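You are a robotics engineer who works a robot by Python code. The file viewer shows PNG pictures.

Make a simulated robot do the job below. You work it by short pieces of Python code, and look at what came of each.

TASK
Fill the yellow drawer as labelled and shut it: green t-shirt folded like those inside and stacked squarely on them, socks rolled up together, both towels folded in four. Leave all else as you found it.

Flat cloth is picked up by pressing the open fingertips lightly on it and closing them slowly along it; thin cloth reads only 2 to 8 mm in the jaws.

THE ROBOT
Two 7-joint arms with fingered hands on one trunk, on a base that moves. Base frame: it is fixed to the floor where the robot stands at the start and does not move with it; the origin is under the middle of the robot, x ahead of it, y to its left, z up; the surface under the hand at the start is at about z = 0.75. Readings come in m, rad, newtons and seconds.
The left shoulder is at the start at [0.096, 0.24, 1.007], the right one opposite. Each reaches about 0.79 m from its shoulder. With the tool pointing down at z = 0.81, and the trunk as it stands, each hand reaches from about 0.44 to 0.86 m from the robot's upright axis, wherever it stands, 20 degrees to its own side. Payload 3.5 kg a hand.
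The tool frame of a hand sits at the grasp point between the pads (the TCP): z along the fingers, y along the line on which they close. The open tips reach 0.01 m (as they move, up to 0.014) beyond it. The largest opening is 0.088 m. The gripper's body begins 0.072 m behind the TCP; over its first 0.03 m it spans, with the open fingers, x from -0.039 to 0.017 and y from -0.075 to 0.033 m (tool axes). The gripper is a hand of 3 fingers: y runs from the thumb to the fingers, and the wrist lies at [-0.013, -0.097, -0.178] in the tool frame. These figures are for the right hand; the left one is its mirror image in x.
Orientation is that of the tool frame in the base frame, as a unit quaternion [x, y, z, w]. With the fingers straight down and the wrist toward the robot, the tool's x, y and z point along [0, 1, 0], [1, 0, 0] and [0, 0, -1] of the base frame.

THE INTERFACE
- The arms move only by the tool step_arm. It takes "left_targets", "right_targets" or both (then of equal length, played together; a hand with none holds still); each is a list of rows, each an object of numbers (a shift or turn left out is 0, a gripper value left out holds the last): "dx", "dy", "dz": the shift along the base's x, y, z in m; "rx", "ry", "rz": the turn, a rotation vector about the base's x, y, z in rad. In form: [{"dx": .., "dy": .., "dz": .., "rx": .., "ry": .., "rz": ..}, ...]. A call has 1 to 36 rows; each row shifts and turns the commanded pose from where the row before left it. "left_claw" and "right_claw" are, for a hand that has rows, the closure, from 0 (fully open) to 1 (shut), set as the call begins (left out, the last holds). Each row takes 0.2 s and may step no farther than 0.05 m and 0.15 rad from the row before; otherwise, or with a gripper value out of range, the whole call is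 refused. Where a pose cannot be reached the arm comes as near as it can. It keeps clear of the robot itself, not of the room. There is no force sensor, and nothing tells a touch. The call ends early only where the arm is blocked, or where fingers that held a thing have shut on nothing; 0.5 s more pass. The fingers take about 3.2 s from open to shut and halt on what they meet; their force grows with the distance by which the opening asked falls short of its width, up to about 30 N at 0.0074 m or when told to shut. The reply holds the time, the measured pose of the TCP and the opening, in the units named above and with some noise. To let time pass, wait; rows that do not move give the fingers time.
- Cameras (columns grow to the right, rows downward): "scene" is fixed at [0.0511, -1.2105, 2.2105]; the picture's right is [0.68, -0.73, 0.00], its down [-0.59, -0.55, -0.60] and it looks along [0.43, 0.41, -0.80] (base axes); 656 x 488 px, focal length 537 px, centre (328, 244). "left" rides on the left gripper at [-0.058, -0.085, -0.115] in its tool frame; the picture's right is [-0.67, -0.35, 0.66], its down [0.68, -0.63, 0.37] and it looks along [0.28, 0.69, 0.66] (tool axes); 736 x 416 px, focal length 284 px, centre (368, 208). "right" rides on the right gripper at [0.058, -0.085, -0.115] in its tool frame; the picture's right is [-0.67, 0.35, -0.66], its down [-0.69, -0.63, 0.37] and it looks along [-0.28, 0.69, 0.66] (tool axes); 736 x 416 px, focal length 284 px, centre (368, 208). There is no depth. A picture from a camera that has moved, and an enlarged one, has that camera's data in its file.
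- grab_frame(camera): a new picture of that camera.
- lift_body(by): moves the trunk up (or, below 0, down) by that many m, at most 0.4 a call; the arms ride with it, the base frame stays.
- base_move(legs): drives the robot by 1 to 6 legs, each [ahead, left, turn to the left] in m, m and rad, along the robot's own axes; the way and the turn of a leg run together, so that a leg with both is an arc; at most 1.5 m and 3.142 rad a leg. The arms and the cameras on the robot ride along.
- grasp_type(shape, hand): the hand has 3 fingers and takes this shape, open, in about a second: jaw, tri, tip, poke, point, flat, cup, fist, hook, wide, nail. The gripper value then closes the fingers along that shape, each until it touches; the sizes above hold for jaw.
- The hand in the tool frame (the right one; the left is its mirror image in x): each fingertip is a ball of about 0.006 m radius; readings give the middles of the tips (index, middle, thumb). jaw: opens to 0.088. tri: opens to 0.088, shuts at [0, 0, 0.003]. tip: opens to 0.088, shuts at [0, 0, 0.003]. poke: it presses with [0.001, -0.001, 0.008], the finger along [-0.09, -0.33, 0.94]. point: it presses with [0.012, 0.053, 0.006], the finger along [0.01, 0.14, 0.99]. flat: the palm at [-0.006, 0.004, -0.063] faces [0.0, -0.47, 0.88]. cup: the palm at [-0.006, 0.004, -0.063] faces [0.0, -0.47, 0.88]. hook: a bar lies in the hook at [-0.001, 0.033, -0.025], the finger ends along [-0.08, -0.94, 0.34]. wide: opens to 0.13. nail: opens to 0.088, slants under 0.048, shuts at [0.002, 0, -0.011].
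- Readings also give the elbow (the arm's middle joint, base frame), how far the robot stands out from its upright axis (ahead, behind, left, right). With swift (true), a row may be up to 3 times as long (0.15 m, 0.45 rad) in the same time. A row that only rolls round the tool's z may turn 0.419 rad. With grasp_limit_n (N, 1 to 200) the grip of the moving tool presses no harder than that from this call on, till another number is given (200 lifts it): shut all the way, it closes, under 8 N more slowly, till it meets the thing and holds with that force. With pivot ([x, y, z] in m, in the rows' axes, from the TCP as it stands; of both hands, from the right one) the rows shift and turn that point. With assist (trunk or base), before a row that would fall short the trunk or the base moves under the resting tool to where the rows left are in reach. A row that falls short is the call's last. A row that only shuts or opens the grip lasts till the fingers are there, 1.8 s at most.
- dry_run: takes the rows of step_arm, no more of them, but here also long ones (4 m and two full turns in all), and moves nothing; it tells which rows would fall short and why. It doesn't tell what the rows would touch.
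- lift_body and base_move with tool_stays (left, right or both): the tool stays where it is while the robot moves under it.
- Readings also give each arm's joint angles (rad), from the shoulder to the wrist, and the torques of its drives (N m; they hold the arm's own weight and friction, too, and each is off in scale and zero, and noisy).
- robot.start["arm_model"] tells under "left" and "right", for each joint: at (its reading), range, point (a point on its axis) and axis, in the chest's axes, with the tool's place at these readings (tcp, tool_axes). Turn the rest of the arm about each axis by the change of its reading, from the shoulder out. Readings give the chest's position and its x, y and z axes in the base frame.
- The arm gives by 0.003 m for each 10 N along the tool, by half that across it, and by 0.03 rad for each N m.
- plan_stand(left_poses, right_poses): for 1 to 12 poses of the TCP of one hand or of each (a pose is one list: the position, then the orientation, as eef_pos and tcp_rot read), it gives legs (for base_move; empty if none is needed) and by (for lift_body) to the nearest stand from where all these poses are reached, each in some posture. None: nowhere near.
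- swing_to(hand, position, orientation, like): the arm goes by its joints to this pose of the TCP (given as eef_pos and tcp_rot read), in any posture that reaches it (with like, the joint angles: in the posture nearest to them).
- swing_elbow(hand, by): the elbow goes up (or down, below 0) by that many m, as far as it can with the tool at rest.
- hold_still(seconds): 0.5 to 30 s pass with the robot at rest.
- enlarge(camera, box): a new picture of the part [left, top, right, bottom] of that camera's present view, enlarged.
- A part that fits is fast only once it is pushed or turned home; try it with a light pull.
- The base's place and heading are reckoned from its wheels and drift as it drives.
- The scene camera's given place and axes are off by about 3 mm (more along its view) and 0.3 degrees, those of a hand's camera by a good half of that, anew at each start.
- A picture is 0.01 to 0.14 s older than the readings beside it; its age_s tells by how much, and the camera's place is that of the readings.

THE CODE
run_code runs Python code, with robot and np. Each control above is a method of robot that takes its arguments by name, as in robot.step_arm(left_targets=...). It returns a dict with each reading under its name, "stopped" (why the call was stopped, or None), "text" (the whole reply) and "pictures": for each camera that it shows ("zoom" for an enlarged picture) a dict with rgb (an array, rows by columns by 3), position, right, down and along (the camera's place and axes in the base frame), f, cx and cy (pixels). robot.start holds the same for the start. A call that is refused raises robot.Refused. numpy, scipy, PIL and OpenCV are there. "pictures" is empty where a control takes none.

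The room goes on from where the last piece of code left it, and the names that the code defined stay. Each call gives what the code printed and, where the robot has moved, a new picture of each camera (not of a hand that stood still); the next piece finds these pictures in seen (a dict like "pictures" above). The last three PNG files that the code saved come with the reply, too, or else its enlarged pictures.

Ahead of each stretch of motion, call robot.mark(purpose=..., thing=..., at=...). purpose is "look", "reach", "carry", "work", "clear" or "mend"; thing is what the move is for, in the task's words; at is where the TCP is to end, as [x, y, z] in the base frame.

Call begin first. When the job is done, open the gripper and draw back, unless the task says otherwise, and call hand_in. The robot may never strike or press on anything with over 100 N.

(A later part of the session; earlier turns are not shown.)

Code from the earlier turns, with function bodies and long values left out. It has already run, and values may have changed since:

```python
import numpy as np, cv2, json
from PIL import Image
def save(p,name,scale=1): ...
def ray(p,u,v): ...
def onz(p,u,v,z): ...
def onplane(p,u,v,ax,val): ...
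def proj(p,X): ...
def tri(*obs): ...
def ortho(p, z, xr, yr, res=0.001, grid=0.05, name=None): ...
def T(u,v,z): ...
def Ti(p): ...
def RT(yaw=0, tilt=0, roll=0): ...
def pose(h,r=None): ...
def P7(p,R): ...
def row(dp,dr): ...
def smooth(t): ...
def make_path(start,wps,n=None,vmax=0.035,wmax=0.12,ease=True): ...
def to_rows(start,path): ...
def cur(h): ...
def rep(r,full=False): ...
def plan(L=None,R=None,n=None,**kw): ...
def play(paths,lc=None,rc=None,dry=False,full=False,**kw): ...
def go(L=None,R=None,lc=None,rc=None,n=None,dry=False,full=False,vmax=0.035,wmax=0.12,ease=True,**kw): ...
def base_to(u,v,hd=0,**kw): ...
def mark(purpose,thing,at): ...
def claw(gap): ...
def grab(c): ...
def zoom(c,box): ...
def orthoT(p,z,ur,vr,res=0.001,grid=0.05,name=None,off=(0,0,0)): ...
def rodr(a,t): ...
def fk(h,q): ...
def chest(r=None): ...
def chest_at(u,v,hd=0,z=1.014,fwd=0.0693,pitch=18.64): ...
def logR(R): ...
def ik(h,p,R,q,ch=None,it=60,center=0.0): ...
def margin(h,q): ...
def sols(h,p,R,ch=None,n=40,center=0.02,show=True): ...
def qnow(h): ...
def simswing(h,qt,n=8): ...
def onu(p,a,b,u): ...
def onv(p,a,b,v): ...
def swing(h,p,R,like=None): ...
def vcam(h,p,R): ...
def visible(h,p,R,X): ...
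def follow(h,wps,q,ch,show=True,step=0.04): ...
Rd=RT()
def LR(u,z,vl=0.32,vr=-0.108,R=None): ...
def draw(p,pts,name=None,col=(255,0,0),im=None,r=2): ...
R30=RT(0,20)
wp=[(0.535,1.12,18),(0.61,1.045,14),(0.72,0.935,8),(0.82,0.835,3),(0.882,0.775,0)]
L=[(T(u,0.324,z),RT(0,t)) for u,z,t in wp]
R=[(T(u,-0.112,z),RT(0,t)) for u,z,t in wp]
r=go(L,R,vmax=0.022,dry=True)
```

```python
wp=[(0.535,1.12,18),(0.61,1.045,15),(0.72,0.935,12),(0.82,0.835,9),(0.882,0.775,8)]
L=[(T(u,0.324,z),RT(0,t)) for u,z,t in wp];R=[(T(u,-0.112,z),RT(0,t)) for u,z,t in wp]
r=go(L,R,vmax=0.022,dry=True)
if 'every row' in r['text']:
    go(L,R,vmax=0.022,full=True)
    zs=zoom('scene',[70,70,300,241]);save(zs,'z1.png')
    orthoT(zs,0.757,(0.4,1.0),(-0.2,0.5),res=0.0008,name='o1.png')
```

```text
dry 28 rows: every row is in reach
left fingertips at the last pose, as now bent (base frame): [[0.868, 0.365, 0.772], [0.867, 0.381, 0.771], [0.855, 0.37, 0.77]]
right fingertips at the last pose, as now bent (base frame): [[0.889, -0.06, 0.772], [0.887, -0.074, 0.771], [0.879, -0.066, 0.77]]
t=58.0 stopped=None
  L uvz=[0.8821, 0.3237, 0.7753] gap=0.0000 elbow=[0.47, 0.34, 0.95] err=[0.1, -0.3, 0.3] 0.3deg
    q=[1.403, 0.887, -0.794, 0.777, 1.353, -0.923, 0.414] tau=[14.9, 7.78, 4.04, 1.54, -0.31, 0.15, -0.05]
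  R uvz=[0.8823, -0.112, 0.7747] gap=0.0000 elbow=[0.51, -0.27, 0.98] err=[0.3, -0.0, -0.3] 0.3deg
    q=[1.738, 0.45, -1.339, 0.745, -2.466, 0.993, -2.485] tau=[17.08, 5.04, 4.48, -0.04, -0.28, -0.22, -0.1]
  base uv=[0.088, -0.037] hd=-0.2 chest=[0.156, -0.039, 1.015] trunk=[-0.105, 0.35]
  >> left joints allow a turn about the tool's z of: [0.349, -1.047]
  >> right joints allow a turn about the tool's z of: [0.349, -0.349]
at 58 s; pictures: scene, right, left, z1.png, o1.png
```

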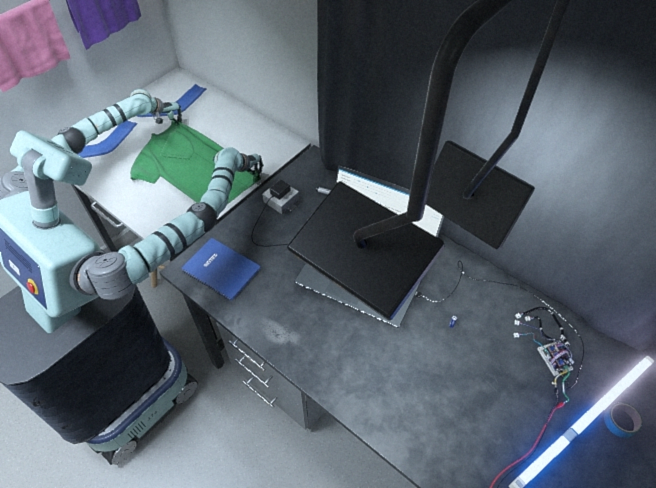

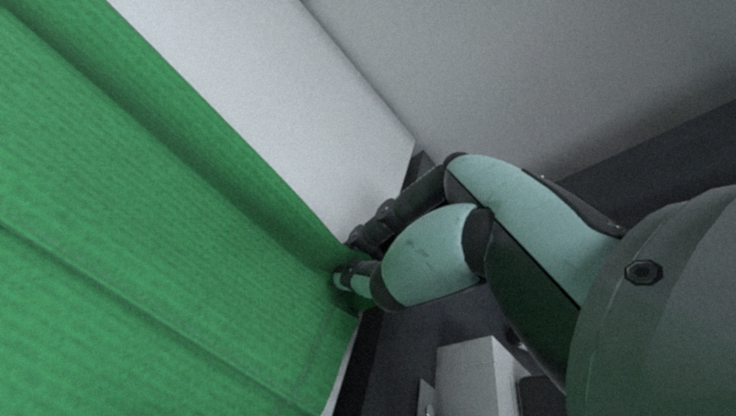

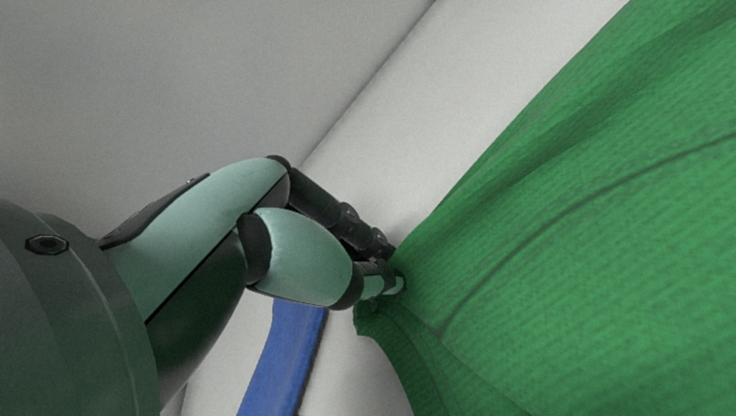

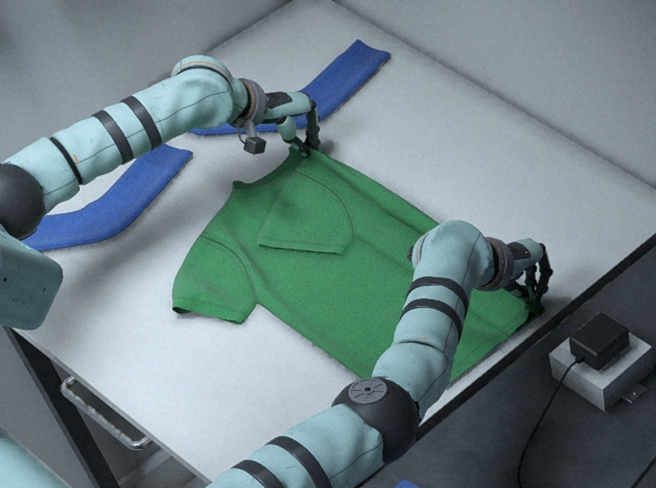

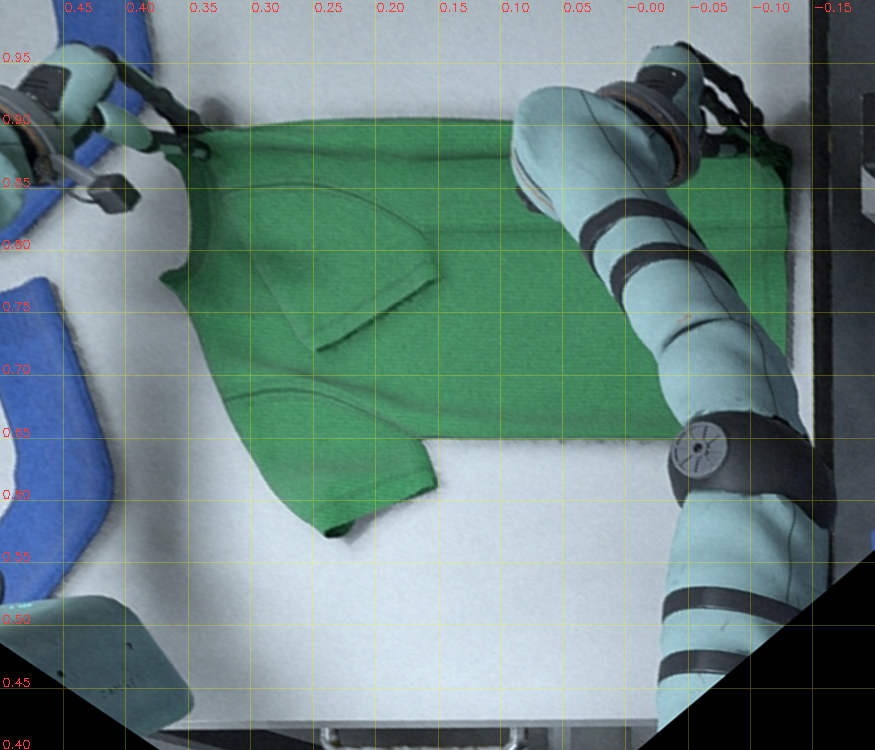

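```python
def hold(h,n): return [cur(h)]*n
def release_go(L=None,R=None,gap=0.04,wait=4,dry=False,lead=None,**kw):
    paths=plan(L,R,**kw)
    for h in paths:
        p,Rr=cur(h)
        paths[h]=[(p+(np.zeros(3) if lead is None else np.array(lead)*(i+1)/wait),Rr) for i in range(wait)]+paths[h]
    return play(paths,lc=claw(gap) if L else None,rc=claw(gap) if R else None,dry=dry)
mark('clear','green t-shirt',T(0.58,0.24,0.86))
L=[(T(0.876,0.322,0.82),RT(0,10)),(T(0.75,0.29,0.87),RT(0,10)),(T(0.585,0.26,0.855),RT(0,0))]
R=[(T(0.876,-0.112,0.82),RT(0,10)),(T(0.75,-0.112,0.87),RT(0,10)),(T(0.62,-0.115,0.855),RT(0,0))]
r=release_go(L,R,dry=True,lead=(0,0,0.004))
if 'every row' in r['text']:
    release_go(L,R,gap=0.04,lead=(0,0,0.004))
    zs=zoom('scene',[70,70,300,241]);save(zs,'z1.png')
    orthoT(zs,0.757,(0.4,1.0),(-0.2,0.5),res=0.0008,name='o1.png')
```

```text
dry 16 rows: every row is in reach
left fingertips at the last pose, as now bent (base frame): [[0.574, 0.286, 0.851], [0.573, 0.302, 0.851], [0.561, 0.29, 0.851]]
right fingertips at the last pose, as now bent (base frame): [[0.628, -0.077, 0.852], [0.625, -0.091, 0.852], [0.617, -0.083, 0.852]]
t=62.5 stopped=None
  L uvz=[0.5848, 0.2599, 0.8548] gap=0.0403 elbow=[0.29, 0.48, 1.07] err=[-0.2, -0.1, -0.2] 0.2deg
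  R uvz=[0.6204, -0.115, 0.8544] gap=0.0411 elbow=[0.48, -0.41, 1.08] err=[0.4, 0.0, -0.6] 0.1deg
  base uv=[0.088, -0.037] hd=-0.2 chest=[0.154, -0.039, 1.016] trunk=[-0.105, 0.35]
  >> left joints allow a turn about the tool's z of: [1.92, -0.873]
  >> right joints allow a turn about the tool's z of: [5.585, -0.873]
at 62 s; pictures: scene, right, left, z1.png, o1.png
```

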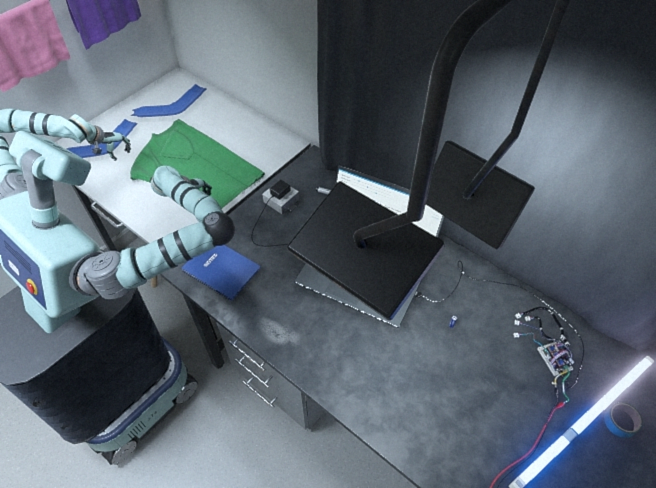

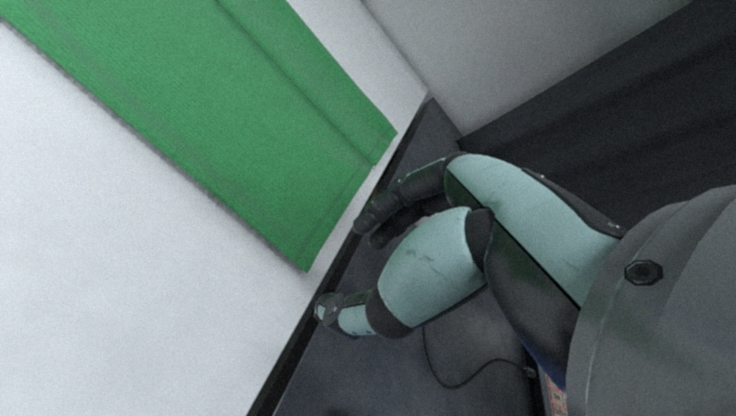

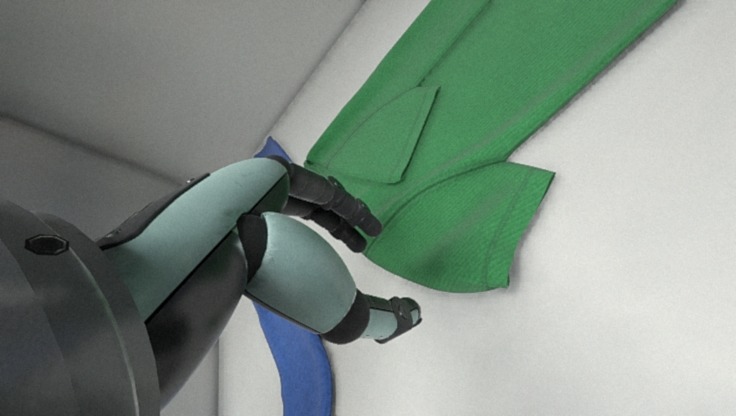

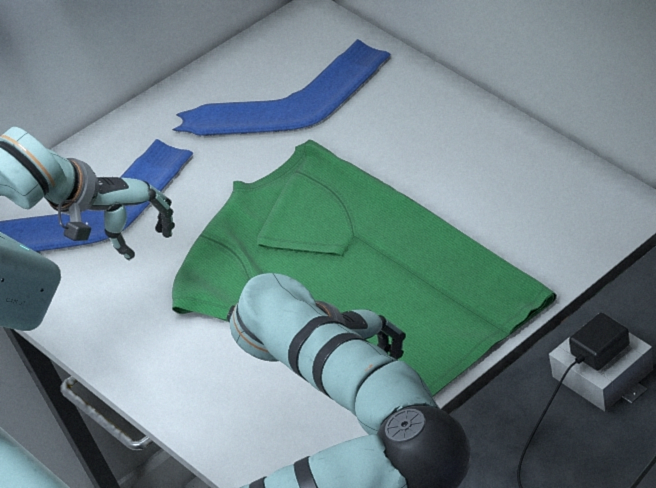

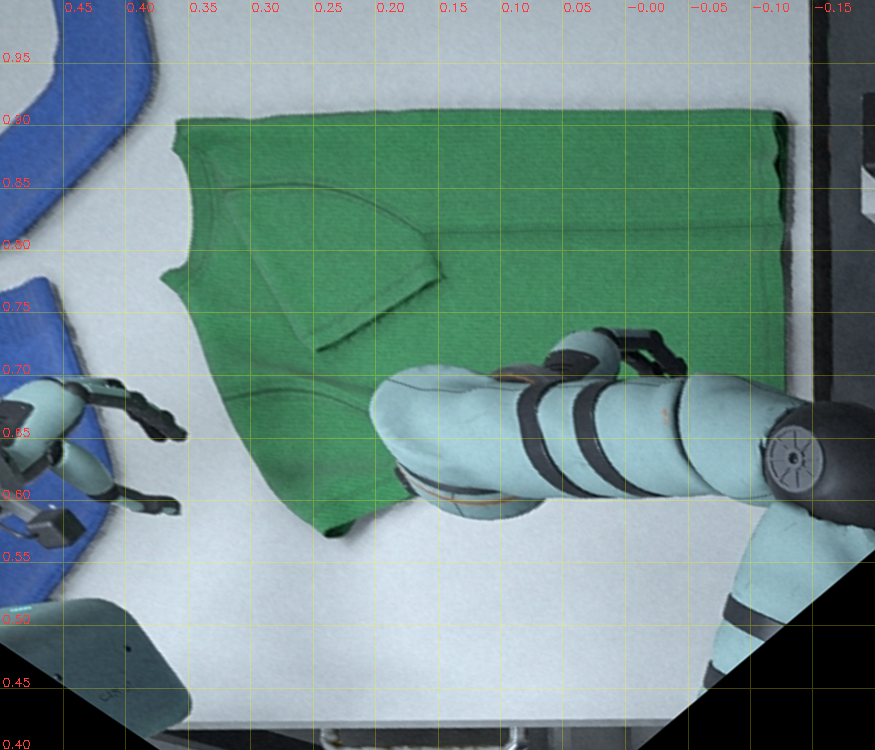

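```python
pl,pr=seen['left'],seen['right']
a=orthoT(pl,0.757,(0.52,0.96),(0.06,0.42),res=0.0007)
b=orthoT(pr,0.757,(0.52,0.96),(-0.2,0.14),res=0.0007)
Image.fromarray(np.hstack([a,b])).save('o1.png')
for nm,a_,b_ in [('sleeve tip',(507,287),(173,309)),('sleeve1 tip',(400,182),(258,245)),('sleeve1 low',(439,86),(345,255))]:
    X,e=tri((pl,*a_),(zs,*b_));print(nm,np.round(Ti(X),4),e)
X,e=tri((pr,397,134),(zs,556,295));print('hem far',np.round(Ti(X),4),e)
save(zoom('left',[400,130,620,320]),'z2.png')
save(zoom('scene',[120,150,180,195]),'z1.png')
```

```text
sleeve tip [0.5667 0.2294 0.7656] [0.0008, 0.0008]
sleeve1 tip [0.718  0.2464 0.7565] [0.0005, 0.0005]
sleeve1 low [0.7822 0.1444 0.7552] [0.0002, 0.0002]
hem far [ 0.9067 -0.1287  0.7615] [0.0004, 0.0004]
at 62 s; pictures: o1.png, z2.png, z1.png
```

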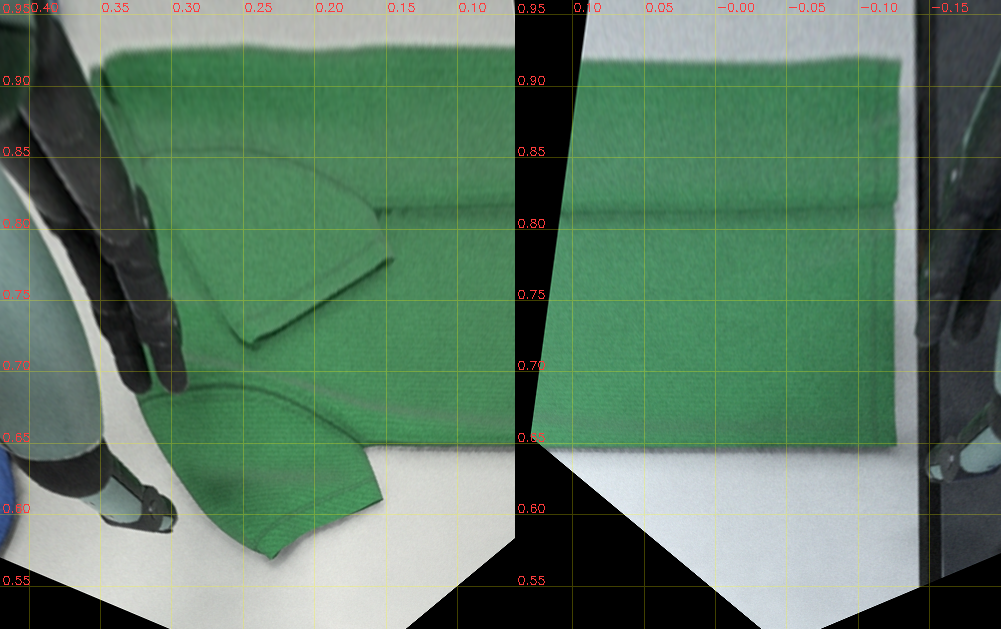

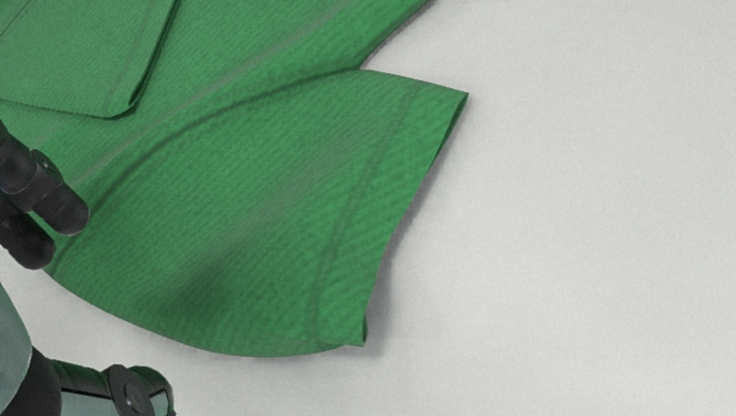

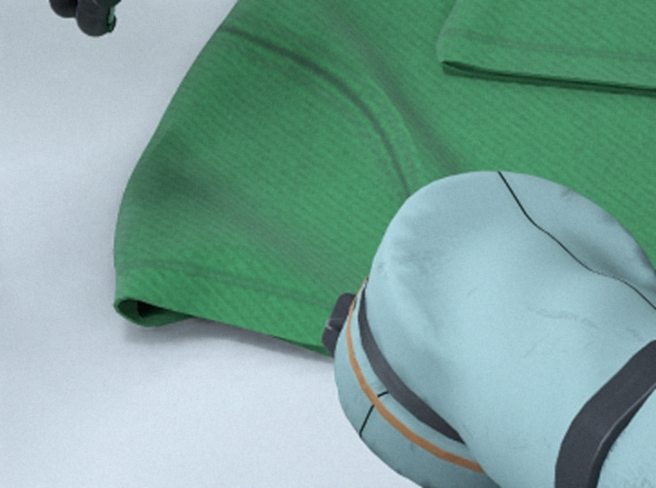

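```python
ZT=0.7603
def close_shift(hands,gaps,keep='finger',limit=None,extra=2,dz=0.0):
    """shut the jaws while moving so that one side stays put on the cloth"""
    paths={}
    N=int(np.ceil(max(gaps)/2/0.00275))+extra
    for h,gp in zip(hands,gaps):
        p,R=cur(h);y=R.as_matrix()[:,1].copy();y[2]=0;y/=np.linalg.norm(y)
        k=keep if isinstance(keep,str) else keep[h]
        s={'finger':1,'thumb':-1,'mid':0}[k]
        paths[h]=[(p+s*y*min(gp/2,0.00275*(i+1))+np.array([0,0,dz*min(1,(i+1)/(N-extra))]),R) for i in range(N)]
    kw={} if limit is None else dict(grasp_limit_n=limit)
    r=play(paths,lc=1 if 'left' in hands else None,rc=1 if 'right' in hands else None,**kw)
    for h in hands: print('  tips',h,r[h+'_fingertips'])
    return r
mark('reach','green t-shirt',T(0.616,0.22,ZT))
L=[(T(0.612,0.225,0.80),Rd),(T(0.616,0.22,0.772),Rd),(T(0.616,0.22,ZT),Rd)]
R=[(T(0.655,-0.105,0.80),Rd),(T(0.659,-0.104,0.772),Rd),(T(0.659,-0.104,ZT),Rd)]
go(L,R,lc=claw(0.036),rc=claw(0.026),vmax=0.018)
close_shift(['left','right'],[0.036,0.026])
save(zoom('right',[230,150,490,340]),'z1.png')
save(zoom('left',[250,150,510,340]),'z2.png')
```

```text
t=64.5 stopped=None
  L uvz=[0.6156, 0.2195, 0.7614] gap=0.0367 elbow=[0.35, 0.46, 0.98] err=[-0.4, -0.5, 1.1] 0.1deg
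  R uvz=[0.6593, -0.1045, 0.7614] gap=0.0265 elbow=[0.49, -0.39, 1.01] err=[0.3, -0.5, 1.1] 0.3deg
  base uv=[0.088, -0.037] hd=-0.2 chest=[0.154, -0.039, 1.016] trunk=[-0.105, 0.35]
  >> left joints allow a turn about the tool's z of: [2.793, -0.873]
  >> right joints allow a turn about the tool's z of: [5.585, -0.873]
t=66.8 stopped=None
  L uvz=[0.6332, 0.2188, 0.7622] gap=0.0000 elbow=[0.36, 0.46, 0.97] err=[-0.8, -1.2, 1.9] 0.3deg
  R uvz=[0.6718, -0.1041, 0.7621] gap=0.0000 elbow=[0.49, -0.38, 1.01] err=[-0.2, -0.1, 1.8] 0.1deg
  base uv=[0.088, -0.037] hd=-0.2 chest=[0.153, -0.039, 1.016] trunk=[-0.105, 0.35]
  >> left joints allow a turn about the tool's z of: [2.618, -0.873]
  >> right joints allow a turn about the tool's z of: [3.142, -0.873]
  tips left [[-0.0039, 0.0031, 0.0043], [0.0081, 0.0029, 0.0034], [0.0016, -0.0083, 0.0039]]
  tips right [[0.0052, -0.0028, 0.0015], [-0.0102, 0.002, 0.0038], [-0.0009, -0.0008, 0.0018]]
at 67 s; pictures: scene, right, left, z1.png, z2.png
```

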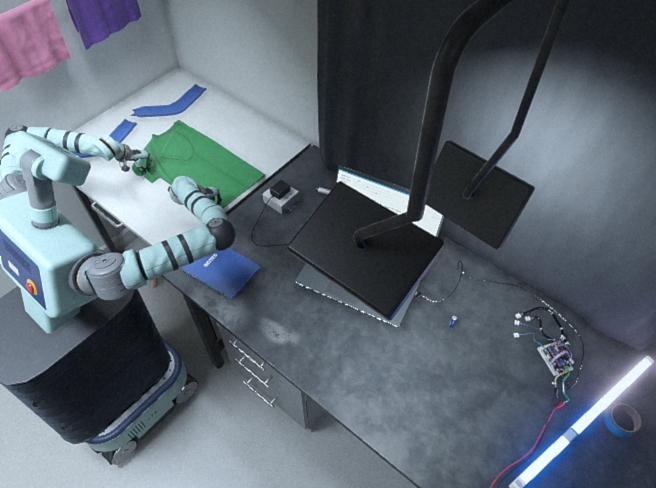

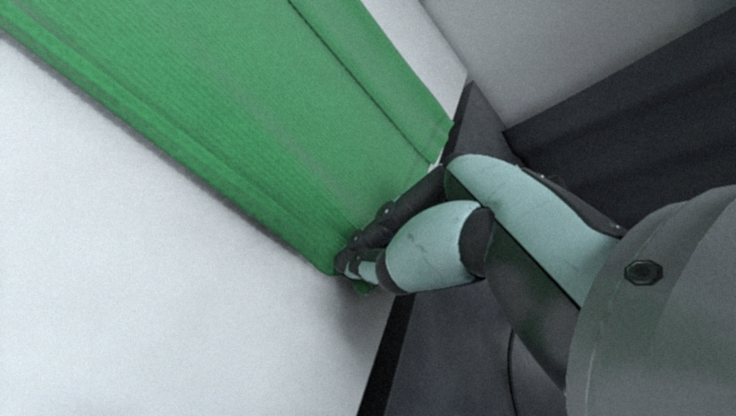

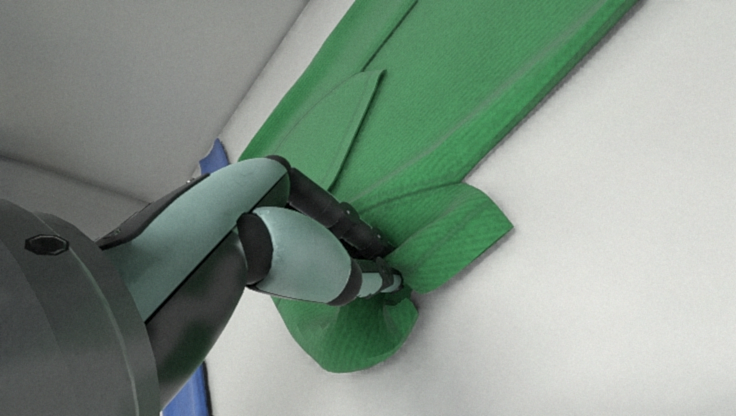

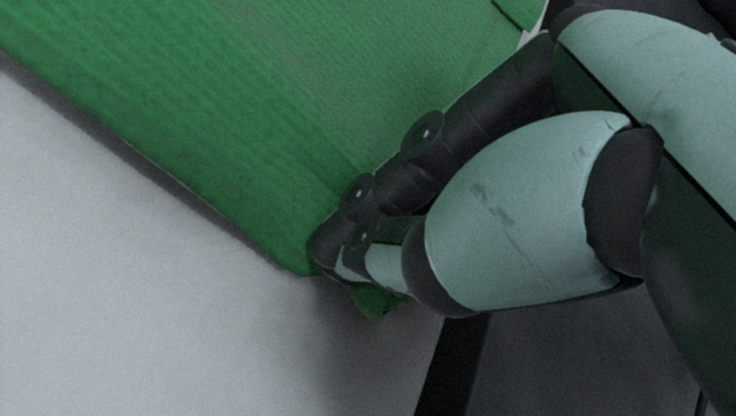

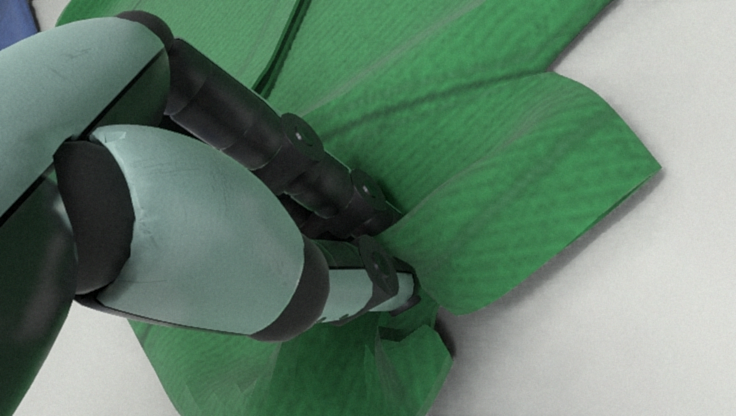

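```python
mark('work','green t-shirt',T(0.715,0.222,0.845))
L=[(T(0.66,0.22,0.80),Rd),(T(0.715,0.222,0.842),RT(0,-5))]
R=[(T(0.688,-0.105,0.782),Rd),(T(0.715,-0.106,0.80),RT(0,-5))]
r=go(L,R,vmax=0.018)
print(r['left_fingertips'],r['right_fingertips'])
zs=zoom('scene',[70,70,300,241]);save(zs,'z1.png')
```

```text
t=69.1 stopped=None
  L uvz=[0.7142, 0.2214, 0.8422] gap=0.0000 elbow=[0.41, 0.42, 1.0] err=[-0.8, -0.6, 0.2] 0.2deg
  R uvz=[0.7154, -0.1067, 0.8007] gap=0.0000 elbow=[0.5, -0.37, 1.03] err=[0.4, -0.7, 0.7] 0.3deg
  base uv=[0.088, -0.037] hd=-0.2 chest=[0.155, -0.039, 1.015] trunk=[-0.105, 0.35]
  >> left joints allow a turn about the tool's z of: [1.92, -1.92]
  >> right joints allow a turn about the tool's z of: [1.745, -0.698]
[[-0.006, 0.0019, 0.0032], [0.0091, 0.0039, 0.004], [0.0016, -0.0075, 0.0024]] [[0.0049, -0.0025, 0.0019], [-0.0097, 0.0027, 0.0047], [-0.001, -0.0004, 0.002]]
at 70 s; pictures: scene, right, left, z1.png
```

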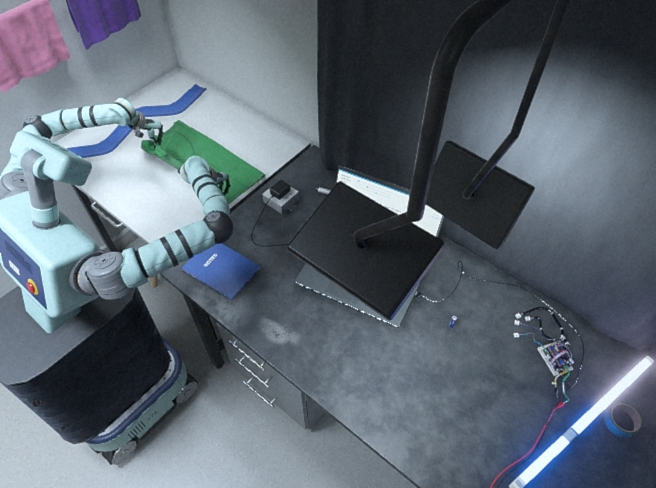

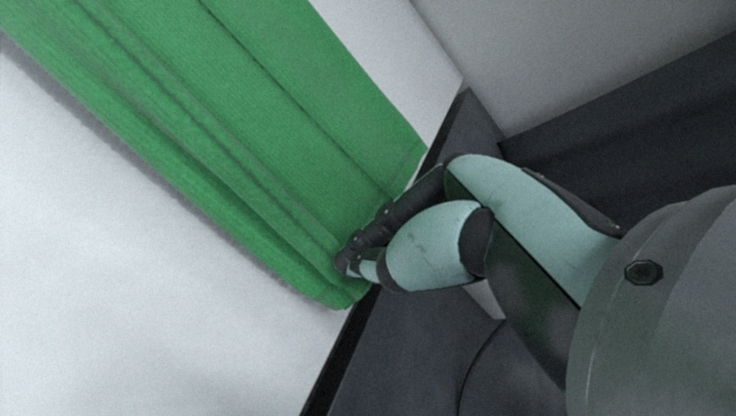

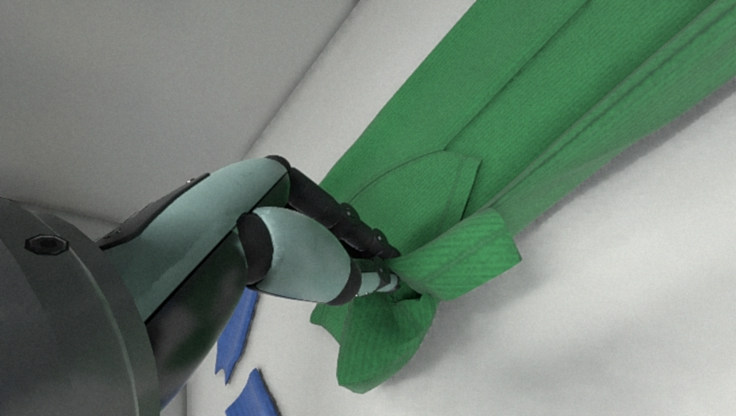

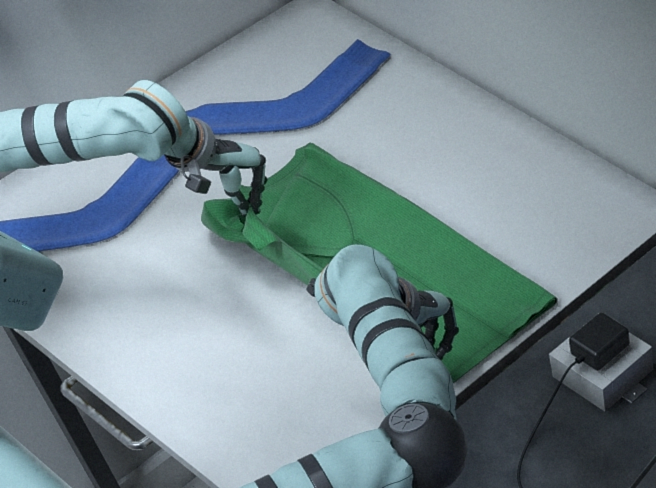

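```python
print(np.round(Ti(cur('left')[0]),3),np.round(Ti(cur('right')[0]),3))
mark('work','green t-shirt',T(0.80,0.222,0.785))
for t in (-30,-20,-12):
    L=[(T(0.765,0.222,0.818),RT(0,t*0.6)),(T(0.80,0.222,0.786),RT(0,t))]
    R=[(T(0.742,-0.107,0.792),RT(0,t*0.6)),(T(0.764,-0.108,0.776),RT(0,t))]
    r=go(L,R,vmax=0.016,wmax=0.08,dry=True)
    if 'every row' in r['text']:
        print('tilt',t)
        go(L,R,vmax=0.016,wmax=0.08,full=True);break
zs=zoom('scene',[70,70,300,241]);save(zs,'z1.png')
orthoT(zs,0.76,(0.55,1.0),(-0.2,0.45),res=0.0007,name='o1.png');
```

```text
[0.715 0.222 0.842] [ 0.715 -0.106  0.8  ]
dry 8 rows: every row is in reach
left fingertips at the last pose, as now bent (base frame): [[0.787, 0.258, 0.782], [0.788, 0.273, 0.78], [0.78, 0.266, 0.786]]
right fingertips at the last pose, as now bent (base frame): [[0.765, -0.063, 0.775], [0.77, -0.078, 0.771], [0.768, -0.069, 0.774]]
tilt -30
t=73.2 stopped=None
  L uvz=[0.8031, 0.2214, 0.7861] gap=0.0000 elbow=[0.51, 0.23, 1.0] err=[3.1, -0.6, 0.1] 0.2deg
    q=[1.737, 0.569, -0.983, 0.293, 1.813, -1.735, 0.607] tau=[17.29, 5.48, 2.06, 1.64, -0.15, -0.04, -0.02]
  R uvz=[0.764, -0.1085, 0.7759] gap=0.0000 elbow=[0.52, -0.26, 1.02] err=[0.0, -0.5, -0.1] 0.1deg
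    q=[1.902, 0.454, -1.611, 0.698, -1.822, 1.538, -2.964] tau=[17.42, 4.84, 4.08, -1.19, -0.03, -0.02, -0.08]
  base uv=[0.088, -0.037] hd=-0.2 chest=[0.156, -0.039, 1.015] trunk=[-0.105, 0.35]
  >> left joints allow a turn about the tool's z of: [0.0, -0.349]
  >> right joints allow a turn about the tool's z of: [0.349, 0.0]
at 74 s; pictures: scene, right, left, z1.png, o1.png
```

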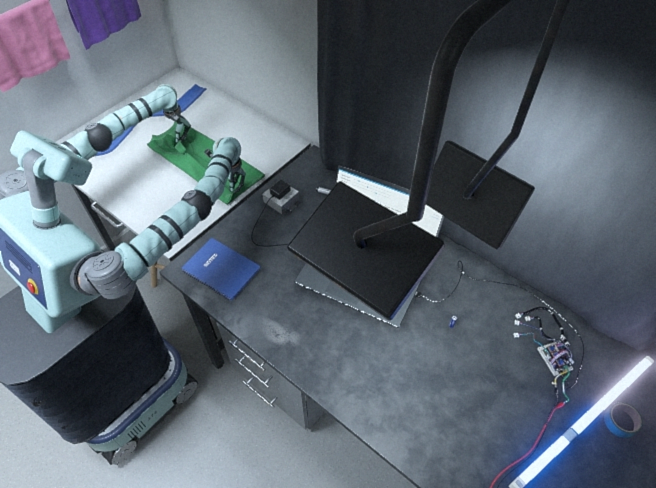

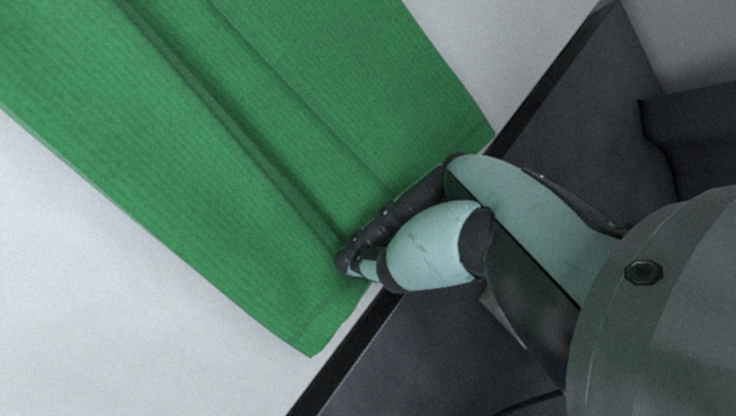

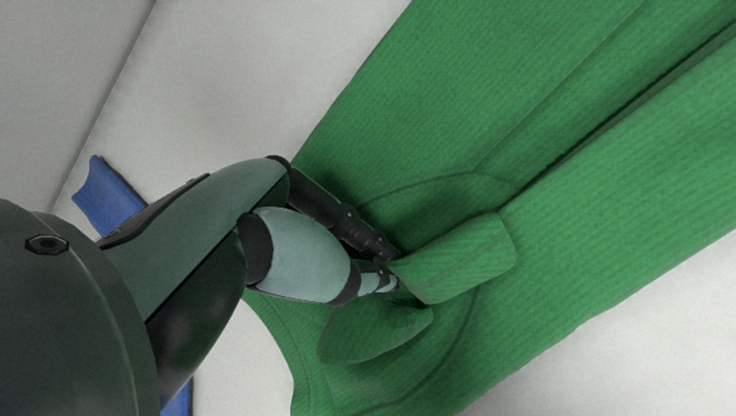

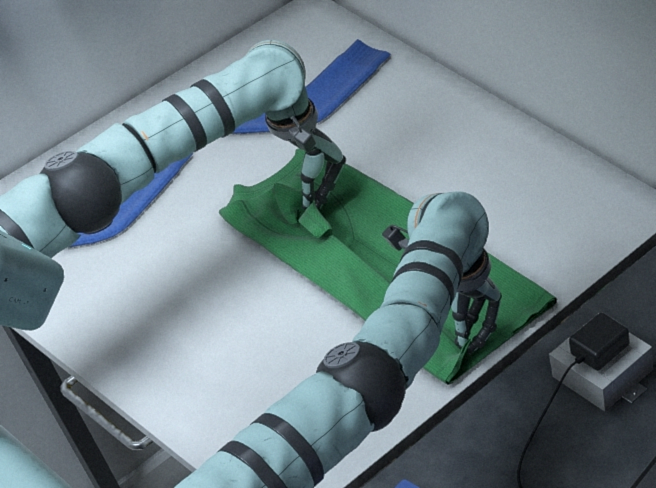

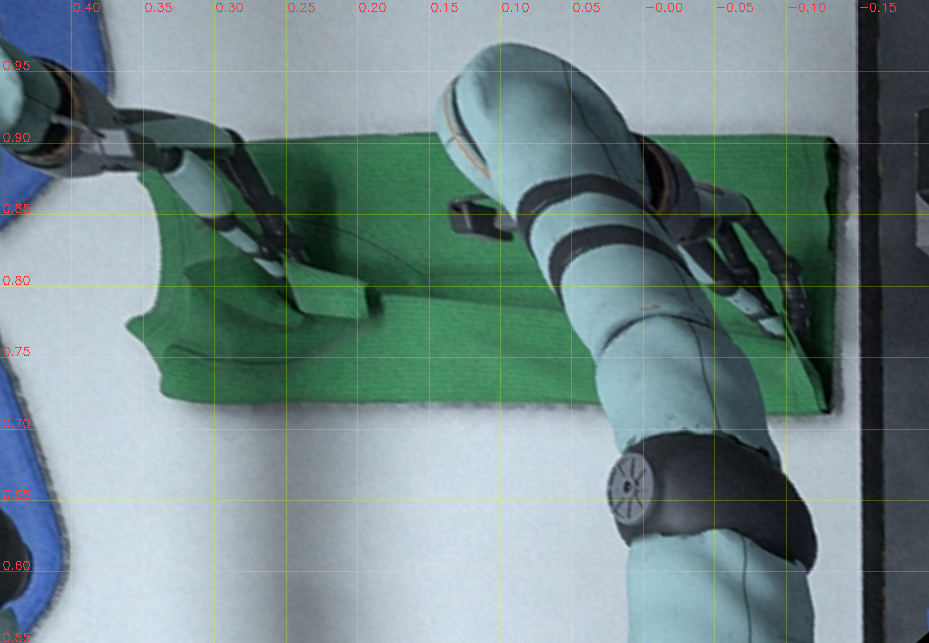

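```python
mark('clear','green t-shirt',T(0.83,0.222,0.785))
L=[(T(0.812,0.222,0.785),RT(0,-22)),(T(0.828,0.222,0.784),RT(0,-12))]
R=[(T(0.778,-0.108,0.776),RT(0,-22)),(T(0.792,-0.108,0.777),RT(0,-12))]
go(L,R,n=7,lc=claw(0.036),rc=claw(0.036),ease=False)
zs=zoom('scene',[70,70,300,241]);save(zs,'z1.png')
```

```text
t=76.5 stopped=None
  L uvz=[0.8282, 0.2212, 0.784] gap=0.0364 elbow=[0.49, 0.31, 0.98] err=[0.2, -0.8, 0.0] 0.2deg
  R uvz=[0.7923, -0.1089, 0.7767] gap=0.0369 elbow=[0.51, -0.3, 1.04] err=[0.3, -0.9, -0.3] 0.1deg
  base uv=[0.088, -0.037] hd=-0.2 chest=[0.156, -0.039, 1.015] trunk=[-0.105, 0.35]
  >> left joints allow a turn about the tool's z of: [0.524, -0.873]
  >> right joints allow a turn about the tool's z of: [0.698, -0.349]
at 77 s; pictures: scene, right, left, z1.png
```

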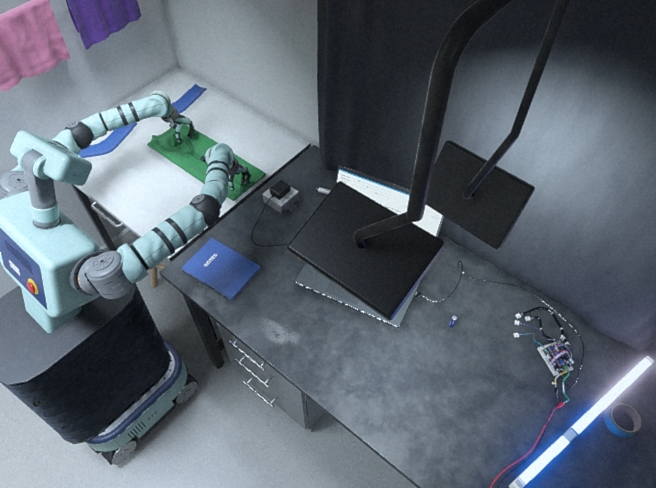

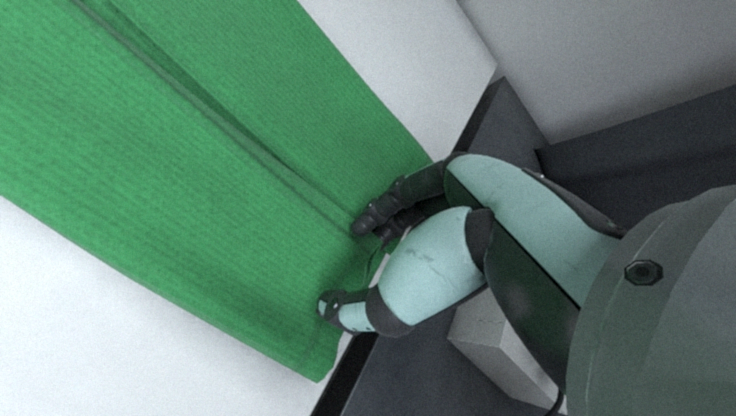

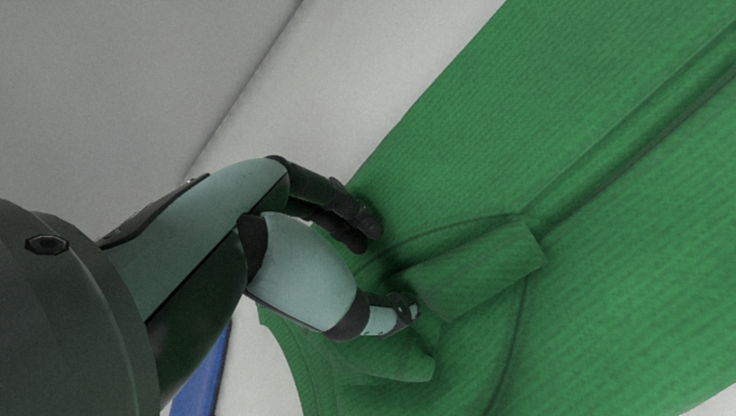

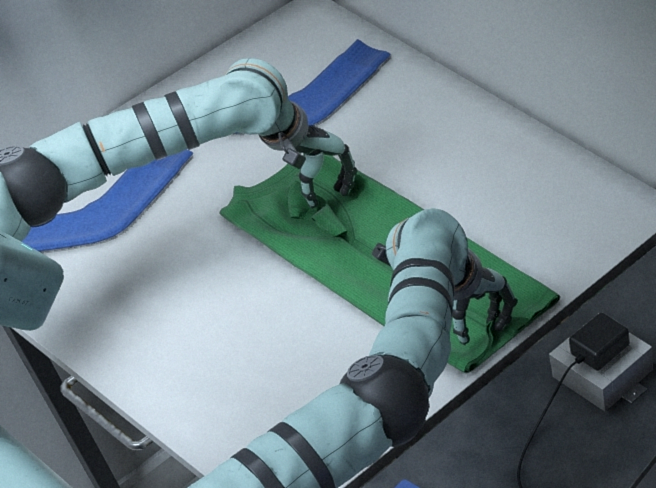

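```python
save(zoom('scene',[125,110,205,170]),'z1.png')
save(zoom('left',[290,180,600,416]),'z2.png')
save(zoom('scene',[200,155,280,215]),'z3.png')
```

```text
at 77 s; pictures: z1.png, z2.png, z3.png
```

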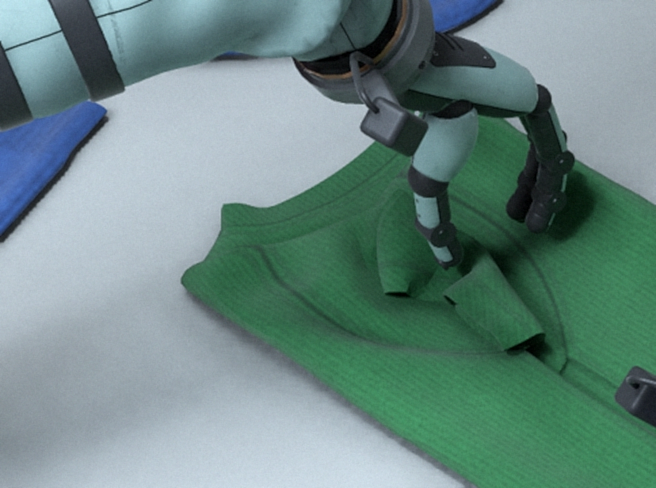

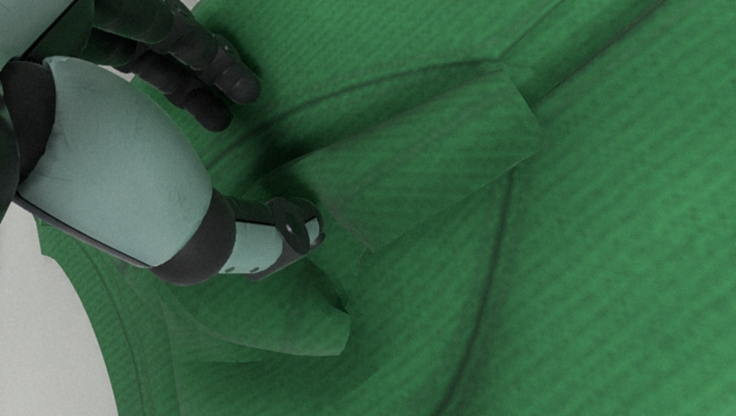

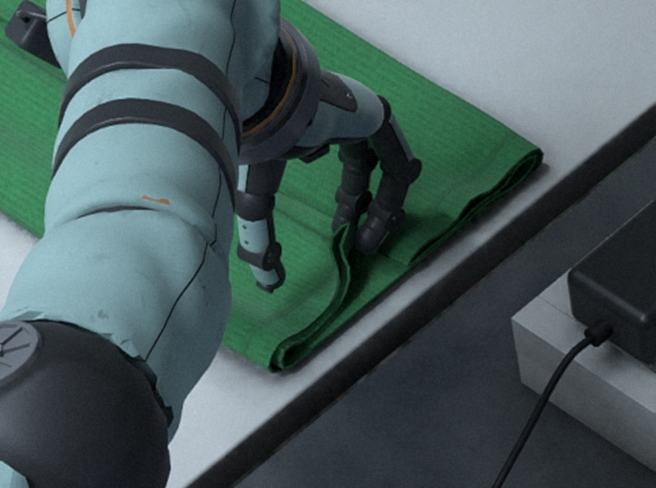

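```python
mark('work','green t-shirt',T(0.88,0.222,0.779))
L=[(T(0.85,0.222,0.780),RT(0,0)),(T(0.885,0.222,0.779),RT(0,8))]
R=[(T(0.812,-0.108,0.778),RT(0,-4)),(T(0.83,-0.108,0.785),RT(0,0))]
go(L,R,n=7,ease=False)
mark('clear','green t-shirt',T(0.78,0.34,0.88))
L=[(T(0.885,0.23,0.83),RT(0,10)),(T(0.78,0.345,0.885),RT(-20,5))]
R=[(T(0.82,-0.108,0.83),RT(10,0)),(T(0.64,-0.02,0.885),RT(40,0))]
r=go(L,R,dry=True)
if 'every row' in r['text']: go(L,R,full=True)
zs=zoom('scene',[70,70,300,241]);save(zs,'z1.png')
orthoT(zs,0.76,(0.55,1.0),(-0.2,0.45),res=0.0007,name='o1.png');
for yl,yr in ((-90,90),(-60,60),(-45,45)):
    Lp=[P7(T(0.885,0.345,0.76),RT(yl)),P7(T(0.885,0.115,0.99),RT(yl)),P7(T(0.885,-0.11,0.79),RT(yl))]
    Rp=[P7(T(0.74,0.325,0.76),RT(yr)),P7(T(0.74,0.115,0.99),RT(yr)),P7(T(0.74,-0.11,0.79),RT(yr))]
    print(yl,yr,robot.plan_stand(left_poses=Lp,right_poses=Rp)['text'])
```

```text
t=78.5 stopped=None
  L uvz=[0.8853, 0.2218, 0.7788] gap=0.0364 elbow=[0.48, 0.32, 0.96] err=[0.3, -0.2, -0.2] 0.2deg
  R uvz=[0.8304, -0.1081, 0.785] gap=0.0372 elbow=[0.51, -0.3, 1.03] err=[0.4, -0.1, 0.0] 0.4deg
  base uv=[0.088, -0.037] hd=-0.2 chest=[0.156, -0.039, 1.015] trunk=[-0.105, 0.35]
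  >> left joints allow a turn about the tool's z of: [0.524, -0.873]
  >> right joints allow a turn about the tool's z of: [0.698, -0.349]
dry 9 rows: every row is in reach
left fingertips at the last pose, as now bent (base frame): [[0.782, 0.374, 0.884], [0.786, 0.387, 0.884], [0.737, 0.393, 0.88]]
right fingertips at the last pose, as now bent (base frame): [[0.655, 0.033, 0.881], [0.664, 0.023, 0.881], [0.622, -0.004, 0.882]]
t=81.0 stopped=None
  L uvz=[0.7805, 0.3438, 0.8843] gap=0.0364 elbow=[0.39, 0.44, 1.01] err=[0.5, -1.2, -0.7] 0.3deg
    q=[1.33, 1.323, -0.742, 1.288, 1.878, -1.192, 0.22] tau=[12.32, 8.34, 5.87, 1.16, 0.06, 0.26, 0.04]
  R uvz=[0.64, -0.021, 0.8846] gap=0.0372 elbow=[0.49, -0.37, 1.11] err=[-0.0, -1.0, -0.4] 0.3deg
    q=[2.068, 0.871, -1.517, 1.85, -2.11, 1.08, -2.539] tau=[14.1, 3.44, 6.46, -1.02, -0.14, -0.2, -0.03]
  base uv=[0.088, -0.037] hd=-0.2 chest=[0.155, -0.039, 1.016] trunk=[-0.105, 0.35]
  >> left joints allow a turn about the tool's z of: [0.873, -2.269]
  >> right joints allow a turn about the tool's z of: [2.443, -0.175]
-90 90 legs: None
by: None
-60 60 legs: None
by: None
-45 45 legs: None
by: None
at 81 s; pictures: scene, right, left, z1.png, o1.png
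```

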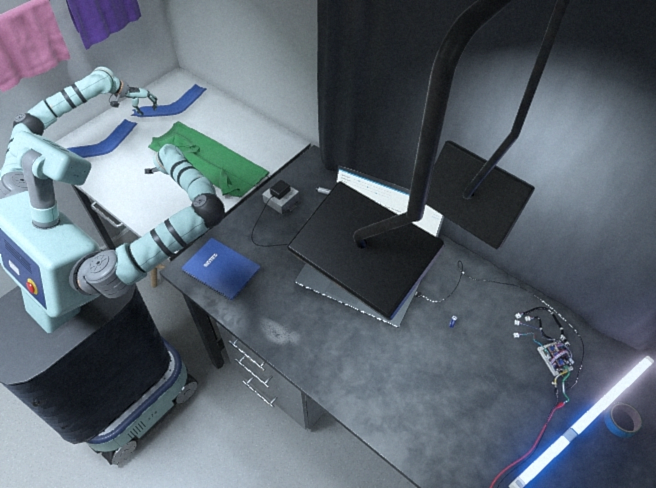

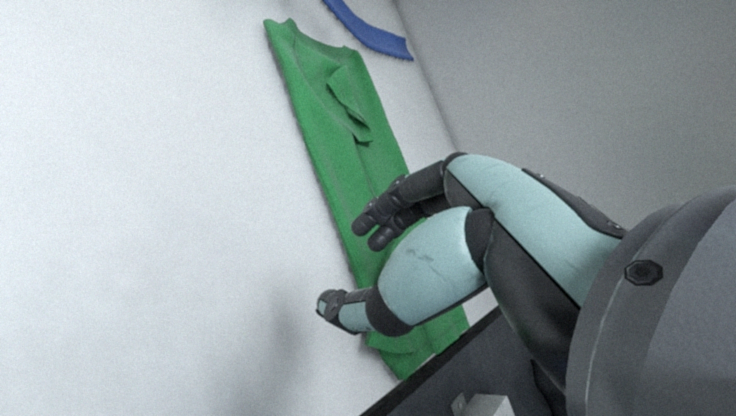

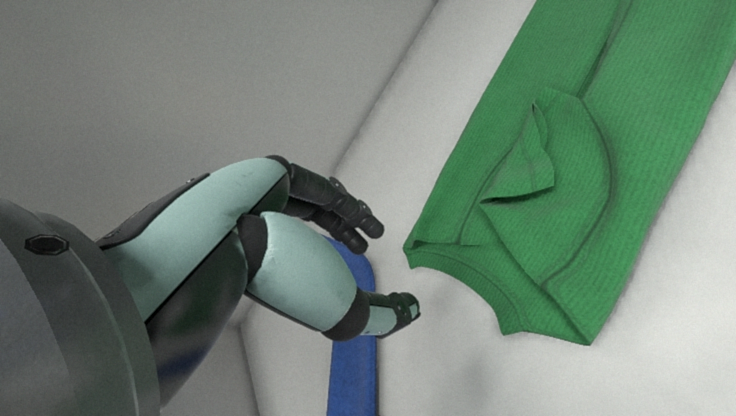

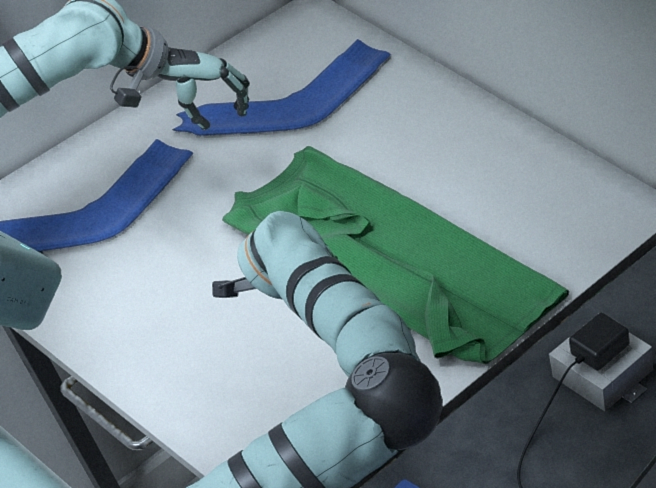

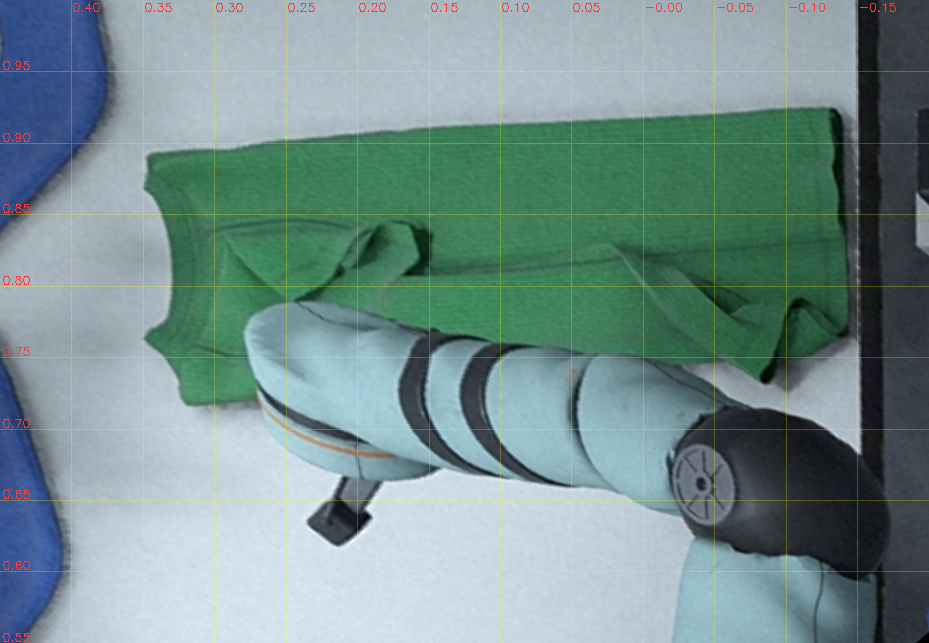

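```python
zc=zoom('scene',[205,155,280,211]);save(zc,'z1.png')
zr=zoom('right',[320,300,500,402]);save(zr,'z2.png')
zl=zoom('left',[380,60,700,360]);save(zl,'z3.png')
```

```text
at 81 s; pictures: z1.png, z2.png, z3.png
```

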